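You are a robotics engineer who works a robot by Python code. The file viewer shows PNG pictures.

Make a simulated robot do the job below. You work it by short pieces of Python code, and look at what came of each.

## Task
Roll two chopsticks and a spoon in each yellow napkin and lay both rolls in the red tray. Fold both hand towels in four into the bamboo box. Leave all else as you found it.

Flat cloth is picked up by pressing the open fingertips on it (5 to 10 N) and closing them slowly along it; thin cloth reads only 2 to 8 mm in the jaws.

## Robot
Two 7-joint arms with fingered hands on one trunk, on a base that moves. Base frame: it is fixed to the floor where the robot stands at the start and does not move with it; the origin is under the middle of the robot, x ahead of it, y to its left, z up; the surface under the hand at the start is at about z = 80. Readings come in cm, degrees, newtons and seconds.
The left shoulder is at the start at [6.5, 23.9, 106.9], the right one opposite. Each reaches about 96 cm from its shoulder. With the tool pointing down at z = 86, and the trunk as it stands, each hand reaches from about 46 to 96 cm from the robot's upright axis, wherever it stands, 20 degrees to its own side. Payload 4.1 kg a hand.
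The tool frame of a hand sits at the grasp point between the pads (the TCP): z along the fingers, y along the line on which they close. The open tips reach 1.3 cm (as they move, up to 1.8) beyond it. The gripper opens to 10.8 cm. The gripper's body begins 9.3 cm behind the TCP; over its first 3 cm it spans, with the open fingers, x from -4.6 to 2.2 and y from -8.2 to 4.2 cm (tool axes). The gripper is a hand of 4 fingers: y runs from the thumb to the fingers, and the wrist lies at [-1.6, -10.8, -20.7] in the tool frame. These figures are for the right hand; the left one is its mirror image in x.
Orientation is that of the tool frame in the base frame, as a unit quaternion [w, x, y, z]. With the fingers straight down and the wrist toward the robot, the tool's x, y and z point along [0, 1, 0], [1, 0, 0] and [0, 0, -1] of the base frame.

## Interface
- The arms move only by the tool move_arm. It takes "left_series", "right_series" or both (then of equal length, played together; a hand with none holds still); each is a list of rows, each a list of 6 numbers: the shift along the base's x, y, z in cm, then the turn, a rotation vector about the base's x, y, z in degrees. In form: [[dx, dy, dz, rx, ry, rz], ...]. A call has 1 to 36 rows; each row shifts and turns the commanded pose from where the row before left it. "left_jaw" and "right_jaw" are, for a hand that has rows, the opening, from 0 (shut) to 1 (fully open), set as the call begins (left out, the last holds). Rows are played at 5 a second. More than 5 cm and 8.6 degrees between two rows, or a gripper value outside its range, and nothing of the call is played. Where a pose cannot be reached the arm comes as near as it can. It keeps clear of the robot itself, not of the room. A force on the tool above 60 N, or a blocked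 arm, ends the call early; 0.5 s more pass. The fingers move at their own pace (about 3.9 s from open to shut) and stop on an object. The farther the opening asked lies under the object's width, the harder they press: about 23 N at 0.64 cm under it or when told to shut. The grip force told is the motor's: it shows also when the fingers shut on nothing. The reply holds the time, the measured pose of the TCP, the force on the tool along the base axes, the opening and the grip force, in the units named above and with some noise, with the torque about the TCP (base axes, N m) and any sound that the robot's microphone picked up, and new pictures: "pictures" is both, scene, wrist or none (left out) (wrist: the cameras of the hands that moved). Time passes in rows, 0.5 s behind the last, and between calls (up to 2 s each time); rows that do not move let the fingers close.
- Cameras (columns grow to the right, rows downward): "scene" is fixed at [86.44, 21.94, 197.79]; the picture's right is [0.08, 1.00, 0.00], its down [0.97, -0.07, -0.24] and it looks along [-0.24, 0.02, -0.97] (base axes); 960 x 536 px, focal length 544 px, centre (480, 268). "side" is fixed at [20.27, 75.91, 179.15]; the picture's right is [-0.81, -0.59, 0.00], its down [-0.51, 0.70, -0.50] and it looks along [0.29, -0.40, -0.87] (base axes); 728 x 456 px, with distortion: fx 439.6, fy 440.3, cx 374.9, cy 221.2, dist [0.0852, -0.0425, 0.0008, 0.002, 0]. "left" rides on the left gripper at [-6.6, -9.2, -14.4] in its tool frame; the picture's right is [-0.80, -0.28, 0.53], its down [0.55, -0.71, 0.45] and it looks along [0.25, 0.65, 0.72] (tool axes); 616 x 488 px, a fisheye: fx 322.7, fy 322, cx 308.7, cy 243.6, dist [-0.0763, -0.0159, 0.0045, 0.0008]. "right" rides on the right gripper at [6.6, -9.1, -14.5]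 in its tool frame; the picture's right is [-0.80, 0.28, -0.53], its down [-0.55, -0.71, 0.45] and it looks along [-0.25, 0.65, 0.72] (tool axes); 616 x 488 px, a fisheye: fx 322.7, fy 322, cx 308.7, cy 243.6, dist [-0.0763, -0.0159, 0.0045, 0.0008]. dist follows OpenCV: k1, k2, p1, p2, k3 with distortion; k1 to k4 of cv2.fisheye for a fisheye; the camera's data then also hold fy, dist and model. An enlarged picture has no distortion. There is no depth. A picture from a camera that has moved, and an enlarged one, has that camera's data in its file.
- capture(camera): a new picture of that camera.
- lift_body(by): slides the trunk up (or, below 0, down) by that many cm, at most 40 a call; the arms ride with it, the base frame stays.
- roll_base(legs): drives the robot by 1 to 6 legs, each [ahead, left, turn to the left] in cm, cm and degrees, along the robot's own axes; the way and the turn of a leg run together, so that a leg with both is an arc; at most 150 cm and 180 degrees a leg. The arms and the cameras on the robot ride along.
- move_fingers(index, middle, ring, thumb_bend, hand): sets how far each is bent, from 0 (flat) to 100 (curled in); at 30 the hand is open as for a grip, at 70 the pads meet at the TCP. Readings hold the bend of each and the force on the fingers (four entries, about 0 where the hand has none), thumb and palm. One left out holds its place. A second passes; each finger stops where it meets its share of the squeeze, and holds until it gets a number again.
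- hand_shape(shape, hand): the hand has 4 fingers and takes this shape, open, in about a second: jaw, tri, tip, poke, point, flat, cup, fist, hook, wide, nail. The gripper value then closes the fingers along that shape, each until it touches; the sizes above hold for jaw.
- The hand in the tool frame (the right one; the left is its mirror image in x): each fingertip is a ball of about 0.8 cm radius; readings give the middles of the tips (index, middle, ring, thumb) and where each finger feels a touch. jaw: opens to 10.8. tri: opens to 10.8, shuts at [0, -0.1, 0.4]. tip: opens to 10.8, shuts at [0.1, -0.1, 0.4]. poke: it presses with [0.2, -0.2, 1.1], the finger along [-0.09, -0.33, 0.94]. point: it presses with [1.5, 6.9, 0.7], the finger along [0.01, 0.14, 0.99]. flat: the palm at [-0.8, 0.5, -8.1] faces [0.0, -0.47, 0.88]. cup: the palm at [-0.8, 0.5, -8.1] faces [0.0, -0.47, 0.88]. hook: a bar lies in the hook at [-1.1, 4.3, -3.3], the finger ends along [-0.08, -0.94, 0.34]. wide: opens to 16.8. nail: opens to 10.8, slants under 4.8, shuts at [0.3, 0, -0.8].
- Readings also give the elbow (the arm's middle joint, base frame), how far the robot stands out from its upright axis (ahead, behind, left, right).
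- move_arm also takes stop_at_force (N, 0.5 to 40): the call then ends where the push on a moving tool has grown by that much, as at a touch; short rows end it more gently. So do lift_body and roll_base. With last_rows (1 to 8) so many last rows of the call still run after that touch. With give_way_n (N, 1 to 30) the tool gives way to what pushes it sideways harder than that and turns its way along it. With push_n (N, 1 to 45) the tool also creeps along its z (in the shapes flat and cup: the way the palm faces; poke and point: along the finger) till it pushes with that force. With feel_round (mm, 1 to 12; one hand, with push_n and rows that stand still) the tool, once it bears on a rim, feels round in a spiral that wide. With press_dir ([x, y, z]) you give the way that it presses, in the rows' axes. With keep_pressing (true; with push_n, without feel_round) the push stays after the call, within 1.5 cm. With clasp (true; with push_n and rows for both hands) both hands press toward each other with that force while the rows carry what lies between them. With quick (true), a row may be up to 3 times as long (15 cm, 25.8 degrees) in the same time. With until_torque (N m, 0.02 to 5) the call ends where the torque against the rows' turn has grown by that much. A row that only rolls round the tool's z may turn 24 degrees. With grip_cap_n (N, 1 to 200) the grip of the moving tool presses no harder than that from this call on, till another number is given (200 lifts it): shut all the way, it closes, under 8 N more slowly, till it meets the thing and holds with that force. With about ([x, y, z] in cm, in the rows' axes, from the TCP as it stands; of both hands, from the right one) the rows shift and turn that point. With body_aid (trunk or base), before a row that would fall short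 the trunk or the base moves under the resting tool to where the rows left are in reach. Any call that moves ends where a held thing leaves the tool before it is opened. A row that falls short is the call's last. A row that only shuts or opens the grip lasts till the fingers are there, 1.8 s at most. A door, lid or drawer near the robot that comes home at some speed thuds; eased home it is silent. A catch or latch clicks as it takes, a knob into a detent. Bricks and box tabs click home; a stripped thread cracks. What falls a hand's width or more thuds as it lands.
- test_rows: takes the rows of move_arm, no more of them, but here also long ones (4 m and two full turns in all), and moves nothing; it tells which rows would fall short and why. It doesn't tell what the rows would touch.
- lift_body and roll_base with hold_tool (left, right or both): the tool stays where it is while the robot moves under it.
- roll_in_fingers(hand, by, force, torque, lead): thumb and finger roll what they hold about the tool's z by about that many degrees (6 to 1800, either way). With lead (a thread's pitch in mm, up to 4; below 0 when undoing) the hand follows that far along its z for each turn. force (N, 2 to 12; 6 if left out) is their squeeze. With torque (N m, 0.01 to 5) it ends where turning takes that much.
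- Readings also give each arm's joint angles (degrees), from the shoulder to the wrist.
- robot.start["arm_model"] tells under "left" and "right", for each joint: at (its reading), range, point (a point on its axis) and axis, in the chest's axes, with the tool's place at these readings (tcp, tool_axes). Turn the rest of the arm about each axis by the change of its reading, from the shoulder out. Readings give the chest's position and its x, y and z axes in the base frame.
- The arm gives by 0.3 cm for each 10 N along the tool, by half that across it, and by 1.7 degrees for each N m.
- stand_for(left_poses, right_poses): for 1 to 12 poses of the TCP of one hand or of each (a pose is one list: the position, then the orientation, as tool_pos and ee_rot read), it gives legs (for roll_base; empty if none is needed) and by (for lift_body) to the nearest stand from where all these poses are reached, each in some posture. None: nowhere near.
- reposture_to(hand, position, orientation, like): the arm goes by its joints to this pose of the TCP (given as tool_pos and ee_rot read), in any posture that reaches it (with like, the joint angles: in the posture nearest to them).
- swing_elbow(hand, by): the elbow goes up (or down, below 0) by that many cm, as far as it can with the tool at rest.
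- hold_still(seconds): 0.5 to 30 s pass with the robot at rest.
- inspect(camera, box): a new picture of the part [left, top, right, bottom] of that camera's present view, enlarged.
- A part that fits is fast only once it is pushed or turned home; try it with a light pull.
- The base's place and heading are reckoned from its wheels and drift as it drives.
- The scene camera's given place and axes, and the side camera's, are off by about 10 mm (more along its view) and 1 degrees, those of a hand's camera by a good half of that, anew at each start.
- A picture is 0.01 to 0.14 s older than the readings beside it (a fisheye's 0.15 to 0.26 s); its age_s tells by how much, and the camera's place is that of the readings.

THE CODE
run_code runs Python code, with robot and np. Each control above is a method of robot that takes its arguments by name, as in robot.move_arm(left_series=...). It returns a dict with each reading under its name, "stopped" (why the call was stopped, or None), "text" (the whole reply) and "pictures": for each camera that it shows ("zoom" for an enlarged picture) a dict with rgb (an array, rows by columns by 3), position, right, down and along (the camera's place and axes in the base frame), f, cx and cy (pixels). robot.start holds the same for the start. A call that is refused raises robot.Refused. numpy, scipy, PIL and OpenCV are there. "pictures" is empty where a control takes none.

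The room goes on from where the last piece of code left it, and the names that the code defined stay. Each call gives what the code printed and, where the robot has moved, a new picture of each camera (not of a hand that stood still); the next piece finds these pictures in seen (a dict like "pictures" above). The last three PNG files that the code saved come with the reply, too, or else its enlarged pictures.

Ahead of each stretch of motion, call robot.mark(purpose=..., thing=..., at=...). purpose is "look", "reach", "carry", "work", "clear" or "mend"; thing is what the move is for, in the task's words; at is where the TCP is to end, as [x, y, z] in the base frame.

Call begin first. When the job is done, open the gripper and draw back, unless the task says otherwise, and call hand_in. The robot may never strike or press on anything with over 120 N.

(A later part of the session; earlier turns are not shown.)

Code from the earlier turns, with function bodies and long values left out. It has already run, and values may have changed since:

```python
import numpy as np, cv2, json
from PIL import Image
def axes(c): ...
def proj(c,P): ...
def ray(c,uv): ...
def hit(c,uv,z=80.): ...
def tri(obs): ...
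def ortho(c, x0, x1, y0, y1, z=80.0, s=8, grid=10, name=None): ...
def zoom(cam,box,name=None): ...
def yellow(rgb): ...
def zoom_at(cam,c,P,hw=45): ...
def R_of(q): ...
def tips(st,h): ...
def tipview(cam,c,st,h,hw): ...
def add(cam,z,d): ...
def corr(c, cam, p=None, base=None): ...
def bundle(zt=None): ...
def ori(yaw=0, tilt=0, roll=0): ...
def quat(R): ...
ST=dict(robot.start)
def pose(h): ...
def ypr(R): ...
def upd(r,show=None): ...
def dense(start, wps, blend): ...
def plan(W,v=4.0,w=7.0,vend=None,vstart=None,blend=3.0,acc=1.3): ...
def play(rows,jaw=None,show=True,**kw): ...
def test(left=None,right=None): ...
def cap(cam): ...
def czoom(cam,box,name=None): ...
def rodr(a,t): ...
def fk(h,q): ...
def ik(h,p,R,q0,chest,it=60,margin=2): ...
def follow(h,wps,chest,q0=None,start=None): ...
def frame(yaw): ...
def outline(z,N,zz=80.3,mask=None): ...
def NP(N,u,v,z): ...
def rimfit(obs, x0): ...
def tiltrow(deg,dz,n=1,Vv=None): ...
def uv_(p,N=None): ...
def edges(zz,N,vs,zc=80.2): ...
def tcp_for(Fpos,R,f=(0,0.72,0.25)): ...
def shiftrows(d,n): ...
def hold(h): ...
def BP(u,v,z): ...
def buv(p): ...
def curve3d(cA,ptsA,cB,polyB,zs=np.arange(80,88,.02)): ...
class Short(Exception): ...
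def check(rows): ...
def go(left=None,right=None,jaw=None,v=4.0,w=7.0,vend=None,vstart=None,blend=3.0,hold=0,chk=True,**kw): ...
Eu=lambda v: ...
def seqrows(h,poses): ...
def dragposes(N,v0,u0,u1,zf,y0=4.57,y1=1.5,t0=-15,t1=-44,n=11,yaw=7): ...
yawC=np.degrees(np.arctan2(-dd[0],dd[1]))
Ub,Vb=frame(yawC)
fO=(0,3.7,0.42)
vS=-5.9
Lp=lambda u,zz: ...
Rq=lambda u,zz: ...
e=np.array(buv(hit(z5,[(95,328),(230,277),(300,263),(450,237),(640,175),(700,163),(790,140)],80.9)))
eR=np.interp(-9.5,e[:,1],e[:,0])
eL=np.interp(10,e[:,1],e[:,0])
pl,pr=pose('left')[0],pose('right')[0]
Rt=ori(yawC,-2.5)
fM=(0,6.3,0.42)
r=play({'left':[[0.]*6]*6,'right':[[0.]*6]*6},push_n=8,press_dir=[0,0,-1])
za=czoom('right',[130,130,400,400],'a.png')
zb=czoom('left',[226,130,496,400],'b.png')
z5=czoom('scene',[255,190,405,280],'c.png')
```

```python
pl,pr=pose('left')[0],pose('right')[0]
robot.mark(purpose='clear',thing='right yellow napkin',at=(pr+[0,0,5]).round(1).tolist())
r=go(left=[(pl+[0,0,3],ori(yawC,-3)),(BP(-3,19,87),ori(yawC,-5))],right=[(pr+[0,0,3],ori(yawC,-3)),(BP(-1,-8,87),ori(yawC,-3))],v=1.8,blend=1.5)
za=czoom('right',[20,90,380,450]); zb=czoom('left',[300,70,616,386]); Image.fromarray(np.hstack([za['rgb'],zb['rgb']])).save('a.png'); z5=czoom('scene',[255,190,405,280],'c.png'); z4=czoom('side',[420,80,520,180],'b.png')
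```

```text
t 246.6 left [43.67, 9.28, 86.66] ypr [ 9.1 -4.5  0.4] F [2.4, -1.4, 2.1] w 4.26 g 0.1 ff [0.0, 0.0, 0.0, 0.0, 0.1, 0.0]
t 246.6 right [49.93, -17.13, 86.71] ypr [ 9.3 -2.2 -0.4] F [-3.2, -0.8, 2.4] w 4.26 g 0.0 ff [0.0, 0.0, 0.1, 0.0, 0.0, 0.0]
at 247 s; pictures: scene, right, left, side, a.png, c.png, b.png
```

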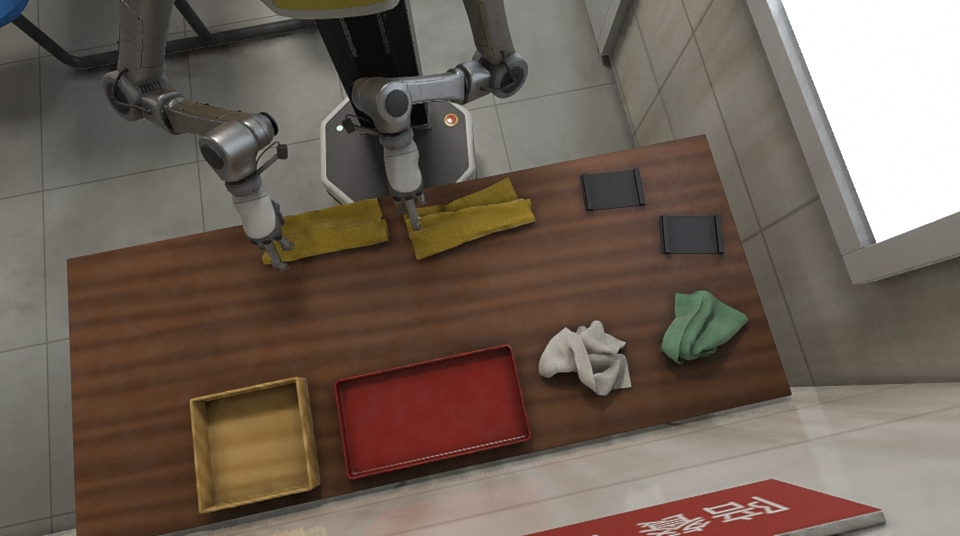

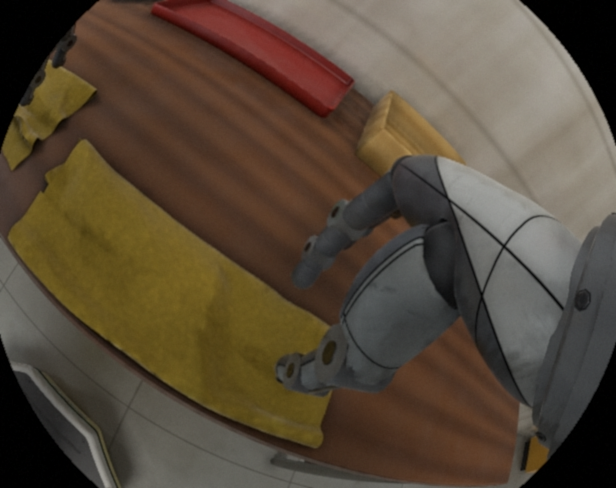

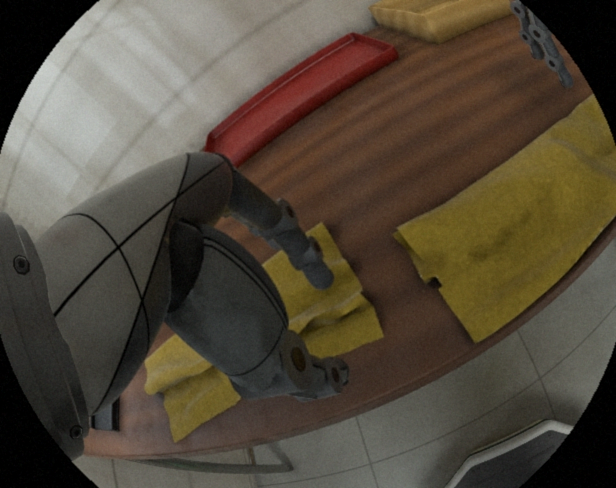

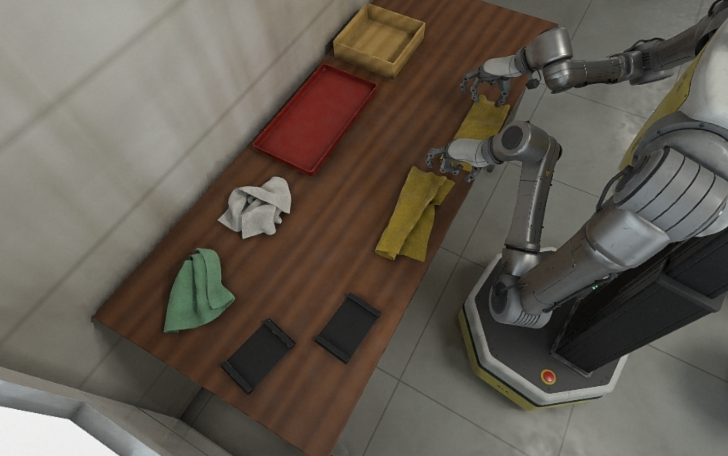

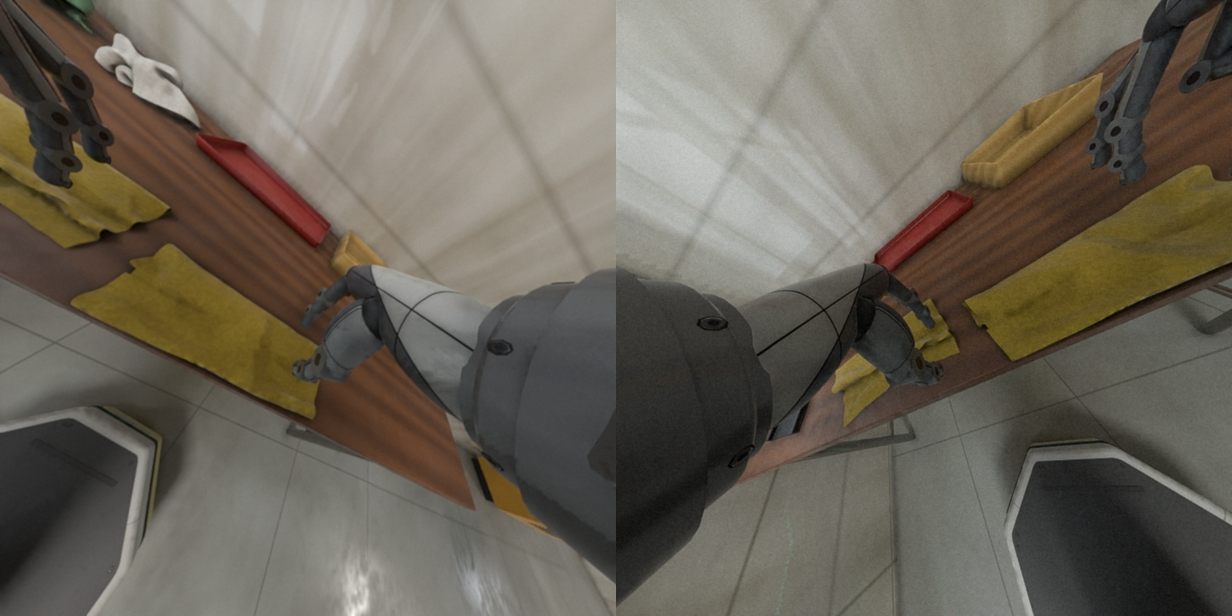

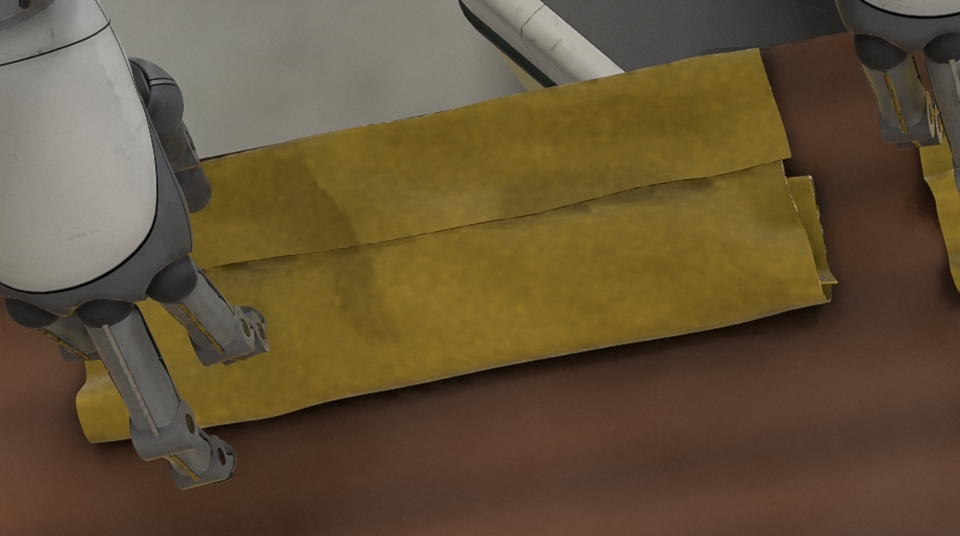

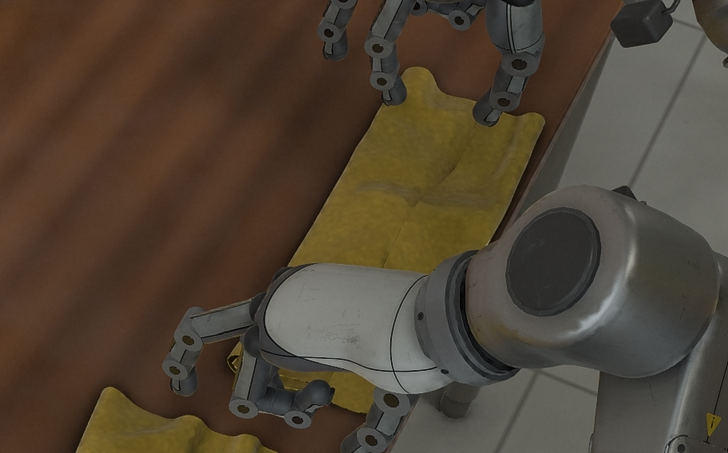

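```python
import inspect as _i
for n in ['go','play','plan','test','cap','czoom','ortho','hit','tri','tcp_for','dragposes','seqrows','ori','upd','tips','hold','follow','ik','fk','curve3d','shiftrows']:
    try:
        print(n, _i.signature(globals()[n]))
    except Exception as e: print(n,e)
print({k:ST[k] for k in ST if k not in ('pictures','text')})
c=cap('scene'); 
from PIL import Image
Image.fromarray(c['rgb']).save('scene_now.png')
c2=cap('side'); Image.fromarray(c2['rgb']).save('side_now.png')
```

```text
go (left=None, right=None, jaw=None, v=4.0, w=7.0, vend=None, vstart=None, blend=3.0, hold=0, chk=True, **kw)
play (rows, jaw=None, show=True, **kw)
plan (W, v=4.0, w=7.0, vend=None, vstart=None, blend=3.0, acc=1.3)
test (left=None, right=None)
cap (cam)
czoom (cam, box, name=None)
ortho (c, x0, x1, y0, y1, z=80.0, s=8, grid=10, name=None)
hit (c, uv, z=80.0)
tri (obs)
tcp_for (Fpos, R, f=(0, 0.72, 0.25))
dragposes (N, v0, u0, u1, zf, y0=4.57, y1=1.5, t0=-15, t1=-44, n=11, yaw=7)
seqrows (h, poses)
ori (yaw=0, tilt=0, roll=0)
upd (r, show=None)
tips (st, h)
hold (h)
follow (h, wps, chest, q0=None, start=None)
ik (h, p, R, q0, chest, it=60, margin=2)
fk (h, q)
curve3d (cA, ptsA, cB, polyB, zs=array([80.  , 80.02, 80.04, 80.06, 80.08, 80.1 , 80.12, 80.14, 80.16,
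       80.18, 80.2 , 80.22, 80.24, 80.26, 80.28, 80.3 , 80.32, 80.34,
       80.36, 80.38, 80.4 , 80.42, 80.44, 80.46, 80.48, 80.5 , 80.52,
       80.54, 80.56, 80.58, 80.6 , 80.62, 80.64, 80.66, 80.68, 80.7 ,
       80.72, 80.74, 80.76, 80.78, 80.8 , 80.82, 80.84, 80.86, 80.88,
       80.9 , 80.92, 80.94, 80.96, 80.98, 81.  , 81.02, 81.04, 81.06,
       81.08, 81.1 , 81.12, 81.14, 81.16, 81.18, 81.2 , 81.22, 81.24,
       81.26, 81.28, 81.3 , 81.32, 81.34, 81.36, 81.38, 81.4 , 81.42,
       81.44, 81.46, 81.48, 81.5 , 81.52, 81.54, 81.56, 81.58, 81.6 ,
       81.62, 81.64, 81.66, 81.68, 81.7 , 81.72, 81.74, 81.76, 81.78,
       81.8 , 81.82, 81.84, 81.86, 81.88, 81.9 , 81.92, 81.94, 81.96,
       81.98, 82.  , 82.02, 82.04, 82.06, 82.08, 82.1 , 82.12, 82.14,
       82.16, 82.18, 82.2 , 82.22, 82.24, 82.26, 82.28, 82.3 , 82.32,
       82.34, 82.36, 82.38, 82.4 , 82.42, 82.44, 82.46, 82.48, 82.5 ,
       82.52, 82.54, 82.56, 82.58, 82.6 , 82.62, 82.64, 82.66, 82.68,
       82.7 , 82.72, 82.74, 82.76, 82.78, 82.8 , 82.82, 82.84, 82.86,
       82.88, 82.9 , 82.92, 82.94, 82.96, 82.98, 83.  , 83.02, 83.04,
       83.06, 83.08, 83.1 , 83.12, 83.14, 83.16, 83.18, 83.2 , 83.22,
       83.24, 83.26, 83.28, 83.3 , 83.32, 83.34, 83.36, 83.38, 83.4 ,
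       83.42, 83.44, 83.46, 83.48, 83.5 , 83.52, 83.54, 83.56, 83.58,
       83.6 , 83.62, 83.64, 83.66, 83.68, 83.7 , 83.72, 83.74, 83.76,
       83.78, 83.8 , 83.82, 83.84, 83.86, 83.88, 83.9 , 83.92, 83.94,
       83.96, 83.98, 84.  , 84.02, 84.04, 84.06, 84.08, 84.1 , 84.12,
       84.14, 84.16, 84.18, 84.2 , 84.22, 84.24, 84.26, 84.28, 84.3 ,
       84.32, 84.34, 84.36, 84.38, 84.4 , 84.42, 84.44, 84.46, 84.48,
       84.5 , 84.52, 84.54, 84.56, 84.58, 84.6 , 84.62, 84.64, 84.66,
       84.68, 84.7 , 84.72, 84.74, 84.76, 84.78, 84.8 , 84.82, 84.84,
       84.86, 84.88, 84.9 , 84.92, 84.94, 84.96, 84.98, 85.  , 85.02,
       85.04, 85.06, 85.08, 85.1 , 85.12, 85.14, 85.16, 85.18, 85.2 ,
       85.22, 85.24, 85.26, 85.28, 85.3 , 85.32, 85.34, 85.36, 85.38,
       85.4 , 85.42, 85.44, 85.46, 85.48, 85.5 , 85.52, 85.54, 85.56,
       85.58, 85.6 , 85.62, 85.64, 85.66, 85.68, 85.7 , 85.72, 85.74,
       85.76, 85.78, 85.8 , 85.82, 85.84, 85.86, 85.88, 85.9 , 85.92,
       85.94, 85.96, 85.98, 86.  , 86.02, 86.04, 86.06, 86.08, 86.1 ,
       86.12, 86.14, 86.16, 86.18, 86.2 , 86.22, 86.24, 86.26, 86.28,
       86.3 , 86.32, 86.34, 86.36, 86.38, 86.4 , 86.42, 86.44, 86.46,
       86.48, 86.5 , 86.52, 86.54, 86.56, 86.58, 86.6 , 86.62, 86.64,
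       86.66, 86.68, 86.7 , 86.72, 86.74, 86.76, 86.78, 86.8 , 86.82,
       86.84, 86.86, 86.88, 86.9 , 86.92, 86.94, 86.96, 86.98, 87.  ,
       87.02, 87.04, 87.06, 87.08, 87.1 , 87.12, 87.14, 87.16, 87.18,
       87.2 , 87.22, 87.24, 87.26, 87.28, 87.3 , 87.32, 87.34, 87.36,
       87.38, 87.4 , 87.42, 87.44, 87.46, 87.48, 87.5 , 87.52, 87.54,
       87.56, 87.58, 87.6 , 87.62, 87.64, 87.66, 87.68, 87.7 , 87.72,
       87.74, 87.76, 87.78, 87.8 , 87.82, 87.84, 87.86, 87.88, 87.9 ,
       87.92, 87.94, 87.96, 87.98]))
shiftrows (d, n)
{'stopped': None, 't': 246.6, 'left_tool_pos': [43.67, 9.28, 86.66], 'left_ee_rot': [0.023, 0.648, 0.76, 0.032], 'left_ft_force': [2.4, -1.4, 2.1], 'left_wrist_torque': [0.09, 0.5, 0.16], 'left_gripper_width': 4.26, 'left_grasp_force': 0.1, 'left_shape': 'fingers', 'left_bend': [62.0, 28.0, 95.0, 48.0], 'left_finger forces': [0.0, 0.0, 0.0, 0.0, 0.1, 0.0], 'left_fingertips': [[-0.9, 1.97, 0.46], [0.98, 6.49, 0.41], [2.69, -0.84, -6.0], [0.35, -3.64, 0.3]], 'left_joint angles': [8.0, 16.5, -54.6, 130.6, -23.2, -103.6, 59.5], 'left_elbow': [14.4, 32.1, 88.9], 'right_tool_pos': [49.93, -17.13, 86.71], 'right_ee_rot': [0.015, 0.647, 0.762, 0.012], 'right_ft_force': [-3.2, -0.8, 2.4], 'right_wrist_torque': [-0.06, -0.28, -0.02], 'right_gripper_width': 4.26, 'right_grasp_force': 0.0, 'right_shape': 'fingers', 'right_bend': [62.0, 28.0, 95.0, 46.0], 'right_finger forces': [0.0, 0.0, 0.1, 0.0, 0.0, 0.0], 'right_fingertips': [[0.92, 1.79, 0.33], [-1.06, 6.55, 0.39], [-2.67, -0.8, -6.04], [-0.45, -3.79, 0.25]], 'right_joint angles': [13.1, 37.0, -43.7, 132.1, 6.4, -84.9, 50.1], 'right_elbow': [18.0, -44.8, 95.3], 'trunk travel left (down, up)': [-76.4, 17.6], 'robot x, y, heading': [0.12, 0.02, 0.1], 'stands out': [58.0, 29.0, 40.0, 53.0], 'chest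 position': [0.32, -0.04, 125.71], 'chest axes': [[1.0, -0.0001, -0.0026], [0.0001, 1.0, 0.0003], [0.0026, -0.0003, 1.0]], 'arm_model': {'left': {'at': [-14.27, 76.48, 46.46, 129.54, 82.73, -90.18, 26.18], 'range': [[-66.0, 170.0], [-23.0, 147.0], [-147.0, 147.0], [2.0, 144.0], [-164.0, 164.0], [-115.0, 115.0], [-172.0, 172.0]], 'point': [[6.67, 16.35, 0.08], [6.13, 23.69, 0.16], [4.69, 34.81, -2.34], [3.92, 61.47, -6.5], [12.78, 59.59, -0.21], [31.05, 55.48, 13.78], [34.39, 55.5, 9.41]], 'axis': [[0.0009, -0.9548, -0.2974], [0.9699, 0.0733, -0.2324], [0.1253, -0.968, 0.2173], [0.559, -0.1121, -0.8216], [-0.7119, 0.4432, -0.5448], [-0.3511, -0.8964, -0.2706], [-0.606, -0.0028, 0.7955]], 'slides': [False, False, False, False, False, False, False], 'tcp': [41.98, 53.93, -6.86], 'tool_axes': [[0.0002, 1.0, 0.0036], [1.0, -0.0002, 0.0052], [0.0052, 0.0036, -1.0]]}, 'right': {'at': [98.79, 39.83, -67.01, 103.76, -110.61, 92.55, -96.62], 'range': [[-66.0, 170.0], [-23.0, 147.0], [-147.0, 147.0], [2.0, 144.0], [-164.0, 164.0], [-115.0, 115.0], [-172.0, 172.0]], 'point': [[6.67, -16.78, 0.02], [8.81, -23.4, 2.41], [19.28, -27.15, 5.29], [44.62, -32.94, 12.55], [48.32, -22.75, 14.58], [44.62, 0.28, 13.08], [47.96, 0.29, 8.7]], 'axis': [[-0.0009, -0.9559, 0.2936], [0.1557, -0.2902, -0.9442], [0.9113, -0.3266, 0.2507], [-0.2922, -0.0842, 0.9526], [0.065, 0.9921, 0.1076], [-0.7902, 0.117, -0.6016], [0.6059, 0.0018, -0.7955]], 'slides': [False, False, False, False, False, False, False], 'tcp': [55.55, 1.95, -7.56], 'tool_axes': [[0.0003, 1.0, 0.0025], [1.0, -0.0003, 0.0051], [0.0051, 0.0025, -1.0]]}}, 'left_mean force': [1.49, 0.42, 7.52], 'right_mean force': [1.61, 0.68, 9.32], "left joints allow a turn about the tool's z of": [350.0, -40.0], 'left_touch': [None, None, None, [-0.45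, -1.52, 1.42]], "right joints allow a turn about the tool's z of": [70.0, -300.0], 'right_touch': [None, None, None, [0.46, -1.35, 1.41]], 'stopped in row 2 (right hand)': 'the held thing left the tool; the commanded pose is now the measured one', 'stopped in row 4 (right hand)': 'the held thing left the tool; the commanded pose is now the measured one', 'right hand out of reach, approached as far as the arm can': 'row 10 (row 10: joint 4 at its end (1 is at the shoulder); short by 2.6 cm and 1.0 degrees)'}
at 247 s; pictures: scene_now.png, side_now.png
```

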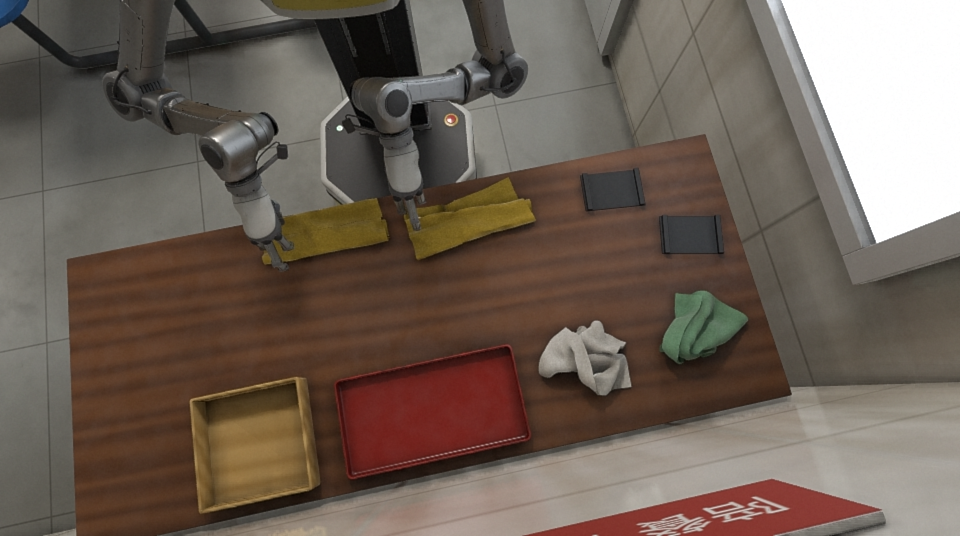

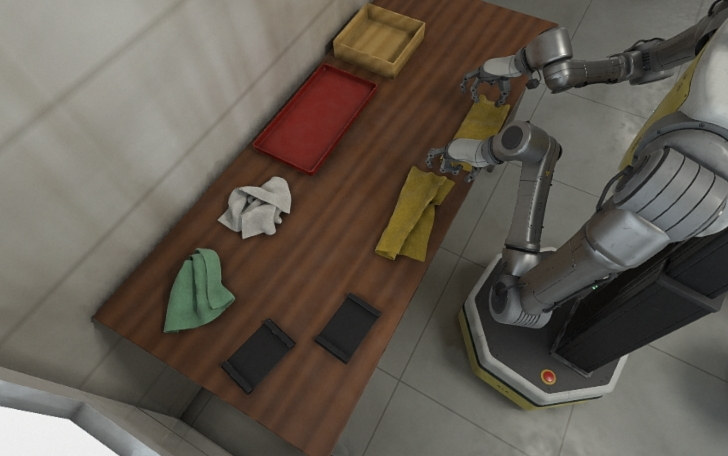

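```python
a=czoom('scene',[250,165,410,285],'r2_scene.png')
b=czoom('side',[430,75,530,160],'r2_side.png')
d=czoom('scene',[390,160,550,280],'r1_scene.png')
```

```text
at 247 s; pictures: r2_scene.png, r2_side.png, r1_scene.png
```

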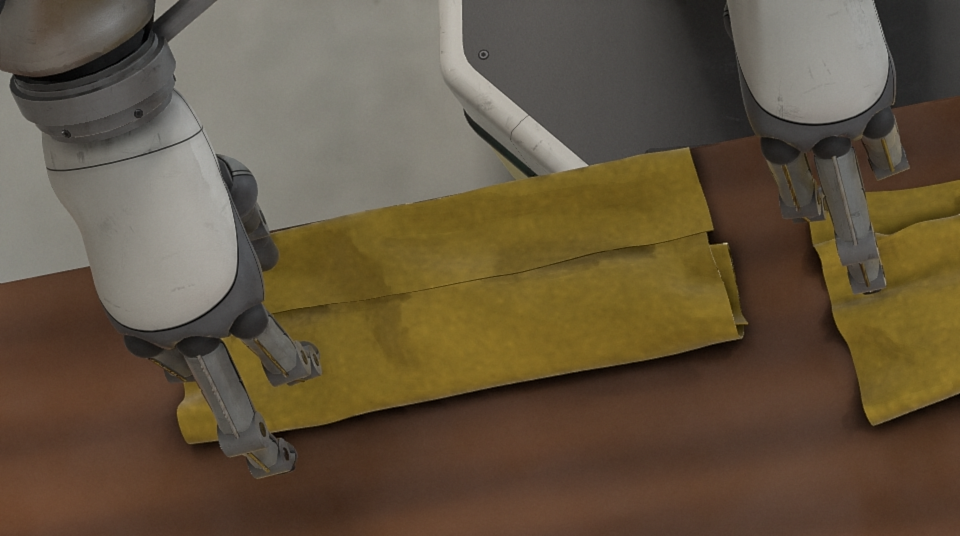

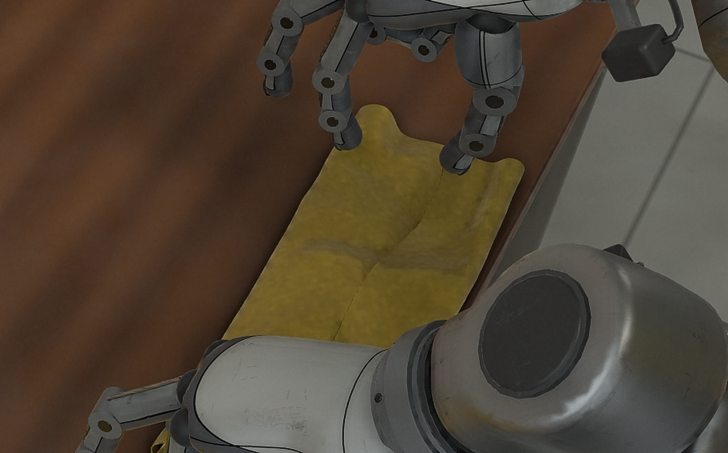

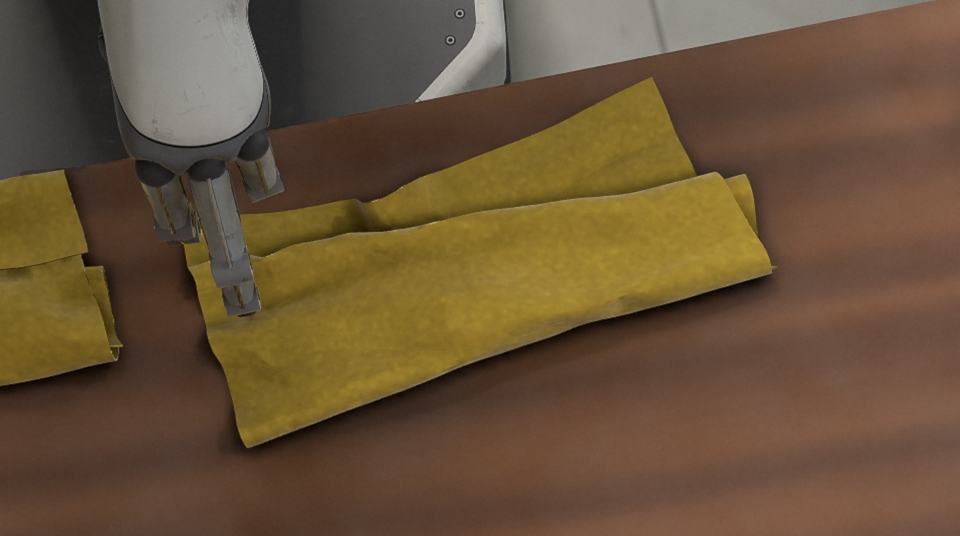

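```python
cl=cap('left'); cr=cap('right')
Image.fromarray(cl['rgb']).save('l_now.png'); Image.fromarray(cr['rgb']).save('r_now.png')
e=czoom('side',[360,150,480,280],'r1_side.png')
```

```text
at 247 s; pictures: l_now.png, r_now.png, r1_side.png
```

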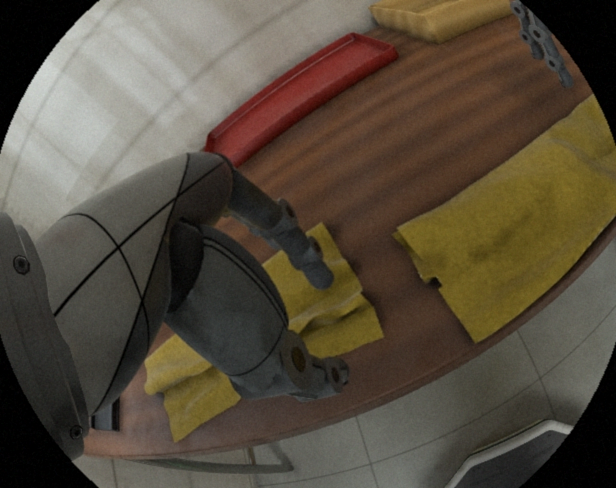

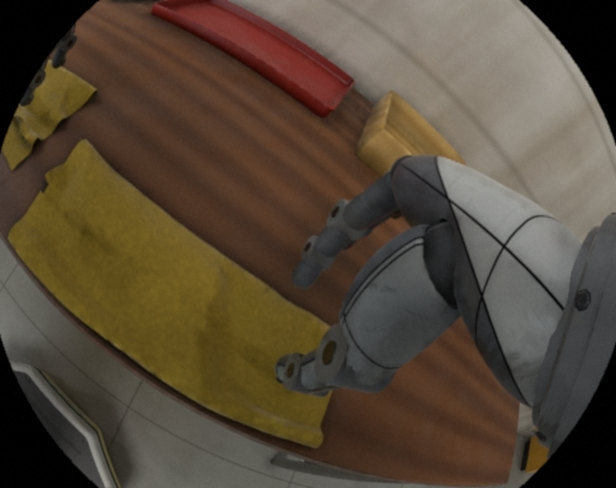

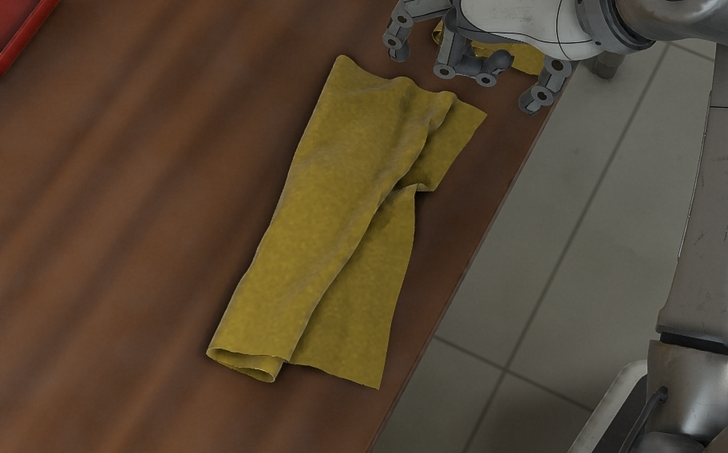

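```python
a=czoom('scene',[250,165,410,285]); d=czoom('scene',[390,160,550,280]); e=czoom('side',[360,150,480,280]); b=czoom('side',[430,75,530,160])
# roll 2: hem edge and far side in scene zoom
for nm,pts,z in [('hem edge',[(280,313),(380,297),(450,286),(520,271),(600,252),(705,234)],80.7),('far',[(300,428),(380,411),(450,400),(520,384),(600,371),(740,340)],81.6),('apex',[(280,229),(380,207),(450,196),(520,179),(690,149)],80.8)]:
    print(nm,[np.round(buv(hit(a,p,z)),1).tolist() for p in pts])
# roll 1
for nm,pts,z in [('far',[(247,446),(350,412),(450,372),(500,354),(560,332),(630,315),(700,292),(772,272)],81.5),('near',[(262,257),(350,232),(430,224),(480,211),(560,200),(640,190),(715,173)],81.3),('flap',[(242,214),(358,200),(410,184),(500,147),(580,114),(653,78)],80.2)]:
    print(nm,[np.round(hit(d,p,z)[:2],1).tolist() for p in pts])
ortho(d,38,58,4,42,z=81.5,s=25,grid=5,name='o1.png')
ortho(a,38,58,-28,10,z=81.5,s=25,grid=5,name='o2.png')
ortho(e,38,58,4,42,z=81.5,s=25,grid=5,name='o3.png')
```

```text
hem edge [[[-3.9, -9.4]], [[-3.5, -4.4]], [[-3.2, -0.8]], [[-3.2, 2.7]], [[-3.2, 6.8]], [[-2.9, 12.2]]]
far [[[2.6, -9.1]], [[2.7, -5.1]], [[3.0, -1.7]], [[3.0, 1.9]], [[3.2, 5.8]], [[3.3, 12.9]]]
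apex [[[-8.2, -8.7]], [[-8.2, -3.6]], [[-7.9, -0.0]], [[-8.0, 3.6]], [[-7.5, 12.4]]]
far [[[55.8, 10.6, 81.5]], [[54.4, 15.8, 81.5]], [[52.8, 20.8, 81.5]], [[52.0, 23.4, 81.5]], [[51.1, 26.5, 81.5]], [[50.5, 30.1, 81.5]], [[49.6, 33.7, 81.5]], [[48.8, 37.4, 81.5]]]
near [[[45.9, 11.8, 81.3]], [[44.9, 16.3, 81.3]], [[44.8, 20.4, 81.3]], [[44.3, 23.0, 81.3]], [[44.1, 27.1, 81.3]], [[43.9, 31.2, 81.3]], [[43.3, 35.1, 81.3]]]
flap [[[43.1, 10.8, 80.2]], [[42.8, 16.8, 80.2]], [[42.2, 19.5, 80.2]], [[40.6, 24.3, 80.2]], [[39.1, 28.5, 80.2]], [[37.4, 32.5, 80.2]]]
at 247 s; pictures: o1.png, o2.png, o3.png
```

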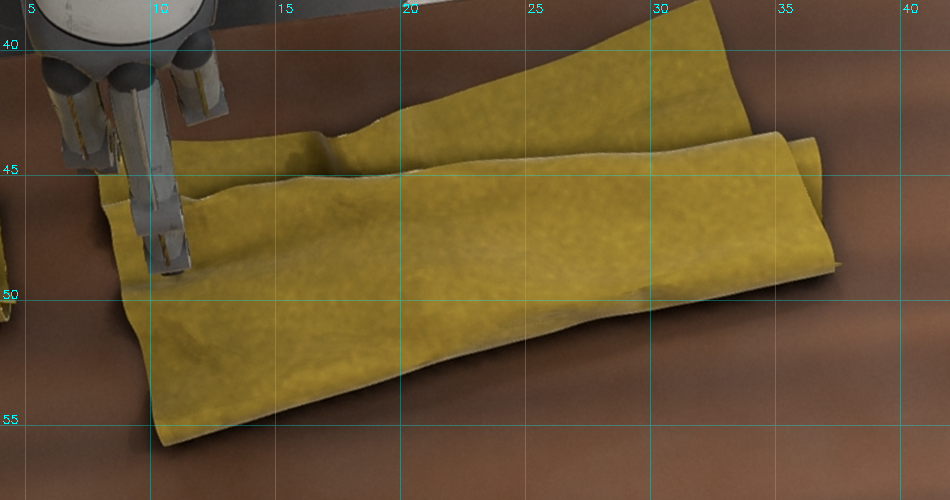

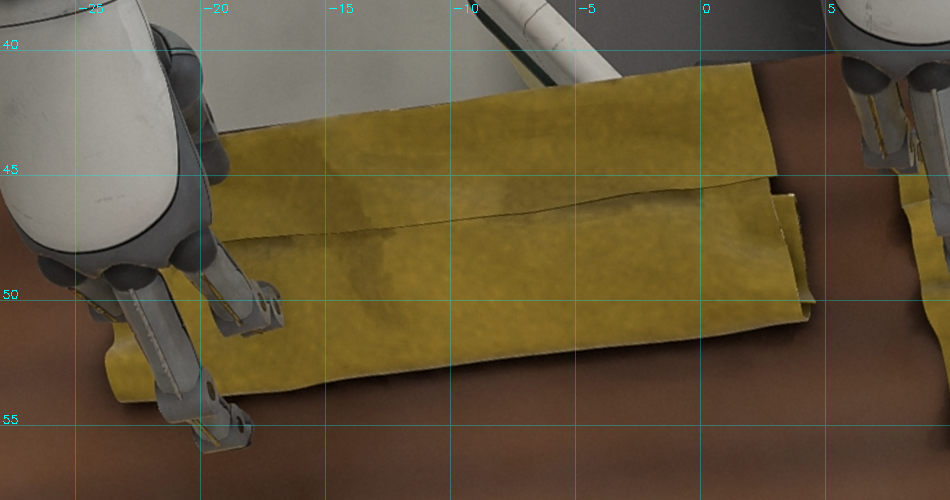

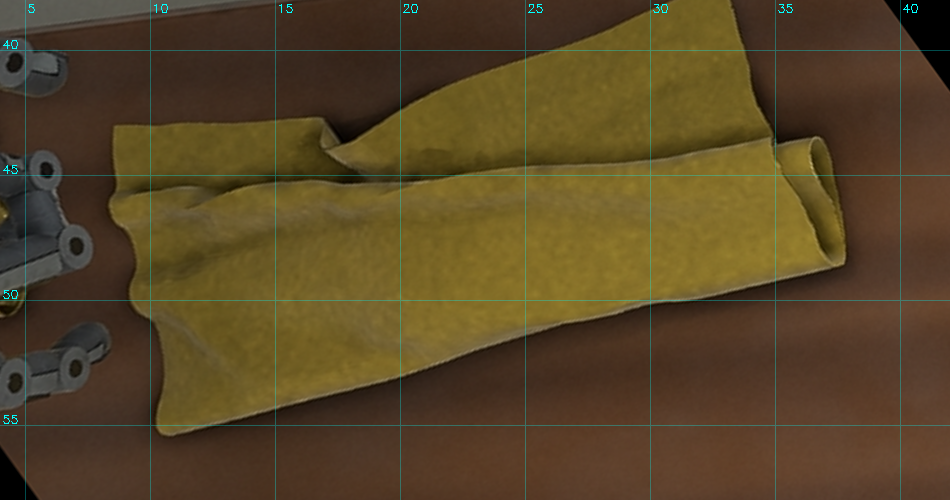

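```python
import cv2
from scipy import ndimage as ndi
def warp(c,X,Y,Zz):
    P=np.stack([X.ravel(),Y.ravel(),np.broadcast_to(Zz,X.shape).ravel()],1)
    uv=np.asarray(proj(c,P)).reshape(X.shape+(2,)).astype(np.float32)
    g=c['rgb'].astype(np.float32).mean(2)
    return cv2.remap(g,uv[...,0],uv[...,1],cv2.INTER_LINEAR,borderValue=0)
def sweep(cs,x0,x1,y0,y1,zs,s=10,sig=6,hp=5):
    X,Y=np.meshgrid(np.arange(x0,x1,1/s),np.arange(y0,y1,1/s),indexing='ij')
    sc=[]
    for z in zs:
        W=[]
        for c in cs:
            w=np.log(warp(c,X,Y,z)+8); w=ndi.gaussian_filter(w,0.8)-ndi.gaussian_filter(w,hp)
            w=w/np.sqrt(ndi.gaussian_filter(w*w,sig)+1e-6)
            W.append(w)
        t=0;n=0
        for i in range(len(W)):
            for j in range(i+1,len(W)):
                t=t+ndi.gaussian_filter(W[i]*W[j],sig)/np.sqrt(ndi.gaussian_filter(W[i]**2,sig)*ndi.gaussian_filter(W[j]**2,sig)+1e-9); n+=1
        sc.append(t/n)
    sc=np.array(sc)
    return X,Y,np.asarray(zs)[sc.argmax(0)],sc.max(0)
def avgzoom(cam,box,n=3):
    cs=[czoom(cam,box) for _ in range(n)]
    c=dict(cs[0]); c['rgb']=np.mean([k['rgb'].astype(np.float32) for k in cs],0); return c
def showh(X,Y,H,Q,name,z0=80,z1=83,qmin=0.3,k=3,grid=5):
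    im=cv2.applyColorMap(np.clip((H-z0)/(z1-z0)*255,0,255).astype(np.uint8),cv2.COLORMAP_JET)[...,::-1].copy()
    im[Q<qmin]=0
    im=cv2.resize(im,None,fx=k,fy=k,interpolation=cv2.INTER_NEAREST)
    s=k/(X[1,0]-X[0,0])
    for x in range(int(np.ceil(X[0,0]/grid))*grid,int(X[-1,0])+1,grid):
        r=int((x-X[0,0])*s); im[r]=255; cv2.putText(im,str(x),(2,r-2),0,0.5,(255,255,255),1)
    for y in range(int(np.ceil(Y[0,0]/grid))*grid,int(Y[0,-1])+1,grid):
        r=int((y-Y[0,0])*s); im[:,r]=255; cv2.putText(im,str(y),(r+2,12),0,0.5,(255,255,255),1)
    Image.fromarray(im).save(name)
d=avgzoom('scene',[390,160,550,280]); e=avgzoom('side',[360,150,480,280])
X,Y,H,Q=sweep([d,e],38,58,6,40,np.arange(79.7,83.3,0.05),sig=5)
showh(X,Y,H,Q,'h1.png')
for y in (15,18,21,23,25,28,32):
    j=int((y-6)*10); print(y,[(round(X[i,j],1),round(float(np.median(H[i,j-5:j+6])),1)) for i in range(40,160,7)])
```

```text
15 [(np.float64(42.0), 80.4), (np.float64(42.7), 80.4), (np.float64(43.4), 80.4), (np.float64(44.1), 81.5), (np.float64(44.8), 81.6), (np.float64(45.5), 81.6), (np.float64(46.2), 81.6), (np.float64(46.9), 81.0), (np.float64(47.6), 80.9), (np.float64(48.3), 81.0), (np.float64(49.0), 81.5), (np.float64(49.7), 81.6), (np.float64(50.4), 81.6), (np.float64(51.1), 81.5), (np.float64(51.8), 81.6), (np.float64(52.5), 81.8), (np.float64(53.2), 81.8), (np.float64(53.9), 81.2)]
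18 [(np.float64(42.0), 81.2), (np.float64(42.7), 81.9), (np.float64(43.4), 82.1), (np.float64(44.1), 81.9), (np.float64(44.8), 81.8), (np.float64(45.5), 81.9), (np.float64(46.2), 81.8), (np.float64(46.9), 81.6), (np.float64(47.6), 81.7), (np.float64(48.3), 81.9), (np.float64(49.0), 82.0), (np.float64(49.7), 82.1), (np.float64(50.4), 82.0), (np.float64(51.1), 81.8), (np.float64(51.8), 81.8), (np.float64(52.5), 81.8), (np.float64(53.2), 81.4), (np.float64(53.9), 81.4)]
21 [(np.float64(42.0), 80.8), (np.float64(42.7), 80.9), (np.float64(43.4), 81.4), (np.float64(44.1), 82.3), (np.float64(44.8), 82.3), (np.float64(45.5), 82.3), (np.float64(46.2), 82.0), (np.float64(46.9), 82.0), (np.float64(47.6), 82.2), (np.float64(48.3), 82.5), (np.float64(49.0), 82.8), (np.float64(49.7), 82.9), (np.float64(50.4), 82.9), (np.float64(51.1), 82.8), (np.float64(51.8), 81.7), (np.float64(52.5), 81.7), (np.float64(53.2), 81.7), (np.float64(53.9), 81.7)]
23 [(np.float64(42.0), 80.4), (np.float64(42.7), 80.4), (np.float64(43.4), 82.2), (np.float64(44.1), 82.3), (np.float64(44.8), 82.3), (np.float64(45.5), 82.4), (np.float64(46.2), 82.2), (np.float64(46.9), 82.1), (np.float64(47.6), 82.3), (np.float64(48.3), 82.4), (np.float64(49.0), 82.9), (np.float64(49.7), 83.0), (np.float64(50.4), 83.1), (np.float64(51.1), 81.3), (np.float64(51.8), 81.4), (np.float64(52.5), 81.4), (np.float64(53.2), 81.6), (np.float64(53.9), 80.1)]
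25 [(np.float64(42.0), 80.5), (np.float64(42.7), 80.5), (np.float64(43.4), 82.0), (np.float64(44.1), 82.1), (np.float64(44.8), 82.1), (np.float64(45.5), 82.3), (np.float64(46.2), 82.6), (np.float64(46.9), 82.0), (np.float64(47.6), 82.0), (np.float64(48.3), 82.3), (np.float64(49.0), 82.6), (np.float64(49.7), 82.8), (np.float64(50.4), 81.1), (np.float64(51.1), 81.1), (np.float64(51.8), 81.2), (np.float64(52.5), 81.1), (np.float64(53.2), 80.1), (np.float64(53.9), 80.2)]
28 [(np.float64(42.0), 80.7), (np.float64(42.7), 80.5), (np.float64(43.4), 82.2), (np.float64(44.1), 82.2), (np.float64(44.8), 82.2), (np.float64(45.5), 82.3), (np.float64(46.2), 82.1), (np.float64(46.9), 82.0), (np.float64(47.6), 82.0), (np.float64(48.3), 82.0), (np.float64(49.0), 82.1), (np.float64(49.7), 81.4), (np.float64(50.4), 81.4), (np.float64(51.1), 81.4), (np.float64(51.8), 81.3), (np.float64(52.5), 80.1), (np.float64(53.2), 80.1), (np.float64(53.9), 80.3)]
32 [(np.float64(42.0), 80.5), (np.float64(42.7), 81.7), (np.float64(43.4), 81.9), (np.float64(44.1), 81.9), (np.float64(44.8), 82.0), (np.float64(45.5), 82.5), (np.float64(46.2), 82.1), (np.float64(46.9), 82.1), (np.float64(47.6), 82.0), (np.float64(48.3), 82.0), (np.float64(49.0), 81.3), (np.float64(49.7), 81.3), (np.float64(50.4), 81.3), (np.float64(51.1), 81.3), (np.float64(51.8), 80.3), (np.float64(52.5), 80.2), (np.float64(53.2), 80.2), (np.float64(53.9), 80.2)]
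at 247 s; pictures: h1.png
```

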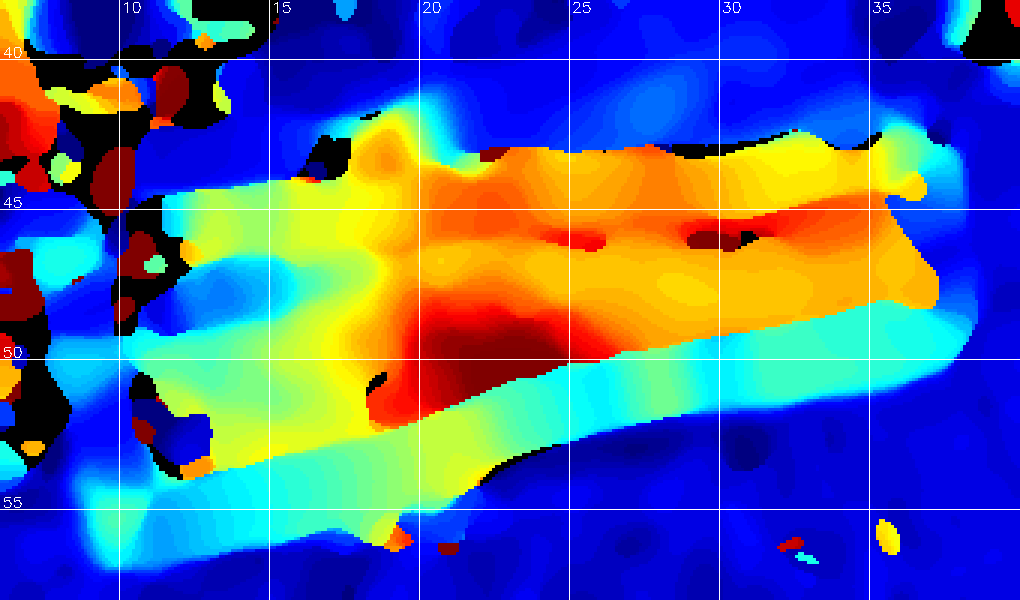

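```python
a=avgzoom('scene',[250,165,410,285]); b=avgzoom('side',[430,75,530,160]); r=avgzoom('right',[70,220,290,420])
X,Y,H,Q=sweep([a,r],38,58,-22,6,np.arange(79.7,83.3,0.05),sig=5)
showh(X,Y,H,Q,'h2.png')
for v in (-3,-1,1,3):
    out=[]
    for u in np.arange(-5,3.1,0.5):
        p=BP(u,v,80); i=int(round((p[0]-38)*10)); j=int(round((p[1]+22)*10)); out.append(float(round(np.median(H[i,j-4:j+5]),1)))
    print(v,out)
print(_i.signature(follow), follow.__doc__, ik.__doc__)
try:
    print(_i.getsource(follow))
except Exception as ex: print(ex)
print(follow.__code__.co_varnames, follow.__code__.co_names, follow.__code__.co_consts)
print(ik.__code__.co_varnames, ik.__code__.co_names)
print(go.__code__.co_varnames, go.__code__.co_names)
print(tips(ST,'left'),tips(ST,'right'))
```

```text
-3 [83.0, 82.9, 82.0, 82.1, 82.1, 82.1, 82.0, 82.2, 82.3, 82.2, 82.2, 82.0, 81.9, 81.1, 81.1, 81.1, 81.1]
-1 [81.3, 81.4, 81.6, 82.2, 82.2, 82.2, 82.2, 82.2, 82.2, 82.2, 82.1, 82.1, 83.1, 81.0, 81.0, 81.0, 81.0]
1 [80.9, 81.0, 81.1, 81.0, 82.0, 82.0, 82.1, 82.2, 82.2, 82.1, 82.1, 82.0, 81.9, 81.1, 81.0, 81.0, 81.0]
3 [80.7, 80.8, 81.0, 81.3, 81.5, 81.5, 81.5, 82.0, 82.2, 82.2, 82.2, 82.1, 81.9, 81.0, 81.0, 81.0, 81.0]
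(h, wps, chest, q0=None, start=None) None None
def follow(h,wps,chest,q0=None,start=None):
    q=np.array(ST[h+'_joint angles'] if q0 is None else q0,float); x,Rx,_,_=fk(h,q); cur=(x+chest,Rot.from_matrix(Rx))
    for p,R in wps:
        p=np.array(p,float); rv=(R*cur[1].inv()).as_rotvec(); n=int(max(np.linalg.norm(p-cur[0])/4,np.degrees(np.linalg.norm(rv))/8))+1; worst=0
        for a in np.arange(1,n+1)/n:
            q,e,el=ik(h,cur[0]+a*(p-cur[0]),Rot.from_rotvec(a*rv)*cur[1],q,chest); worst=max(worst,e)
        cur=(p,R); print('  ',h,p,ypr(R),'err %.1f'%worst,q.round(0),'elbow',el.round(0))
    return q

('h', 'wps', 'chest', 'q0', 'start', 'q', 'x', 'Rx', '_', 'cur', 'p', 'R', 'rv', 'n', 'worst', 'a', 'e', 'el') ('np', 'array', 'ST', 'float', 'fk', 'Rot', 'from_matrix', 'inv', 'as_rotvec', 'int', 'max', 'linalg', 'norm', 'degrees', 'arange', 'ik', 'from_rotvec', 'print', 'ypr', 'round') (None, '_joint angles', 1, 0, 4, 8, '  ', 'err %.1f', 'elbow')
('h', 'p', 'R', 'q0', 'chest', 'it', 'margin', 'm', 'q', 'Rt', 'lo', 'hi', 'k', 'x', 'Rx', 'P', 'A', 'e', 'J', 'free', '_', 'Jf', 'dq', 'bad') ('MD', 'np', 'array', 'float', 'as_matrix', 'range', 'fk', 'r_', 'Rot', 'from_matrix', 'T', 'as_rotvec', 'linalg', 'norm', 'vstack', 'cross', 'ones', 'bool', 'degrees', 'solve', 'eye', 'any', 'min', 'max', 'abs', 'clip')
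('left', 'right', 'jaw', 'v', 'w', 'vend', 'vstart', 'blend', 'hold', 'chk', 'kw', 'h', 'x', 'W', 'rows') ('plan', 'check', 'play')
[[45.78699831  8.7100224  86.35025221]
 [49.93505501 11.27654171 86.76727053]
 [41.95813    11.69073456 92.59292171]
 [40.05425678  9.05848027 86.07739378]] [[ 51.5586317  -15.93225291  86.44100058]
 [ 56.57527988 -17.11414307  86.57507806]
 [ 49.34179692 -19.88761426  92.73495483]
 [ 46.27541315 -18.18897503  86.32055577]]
at 247 s; pictures: h2.png
```

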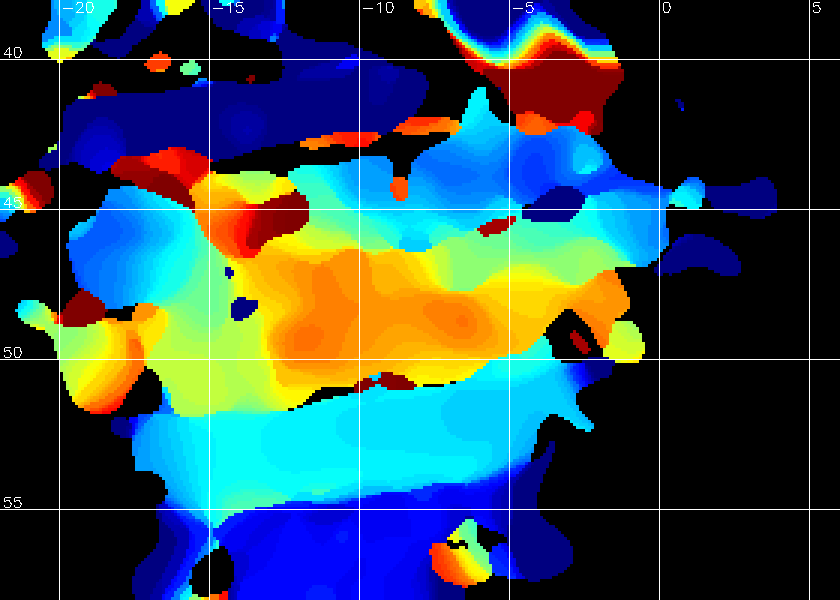

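```python
def enh(c,name,lo=1,hi=99):
    g=c['rgb'].astype(np.float32); m=yellow(c['rgb'].astype(np.uint8))
    y=g[...,:2].mean(2); l,h_=np.percentile(y[m>0],[lo,hi])
    Image.fromarray(np.clip((y-l)/(h_-l)*255,0,255).astype(np.uint8)).save(name)
r=avgzoom('right',[70,220,290,420],5); enh(r,'e1.png')
l=avgzoom('left',[400,110,616,340],5); enh(l,'e2.png')
b=avgzoom('side',[430,75,530,160],5); enh(b,'e3.png')
for nm,c in (('r',r),('l',l),('b',b)):
    print(nm,[np.round(proj(c,np.array([BP(u,-1,82.2)]))).tolist() for u in (-3,0,2.5)])
```

```text
r [[[410.0, 181.0]], [[454.0, 121.0]], [[484.0, 79.0]]]
l [[[480.0, 261.0]], [[454.0, 251.0]], [[436.0, 243.0]]]
b [[[358.0, 291.0]], [[306.0, 272.0]], [[262.0, 256.0]]]
at 247 s; pictures: e1.png, e2.png, e3.png
```

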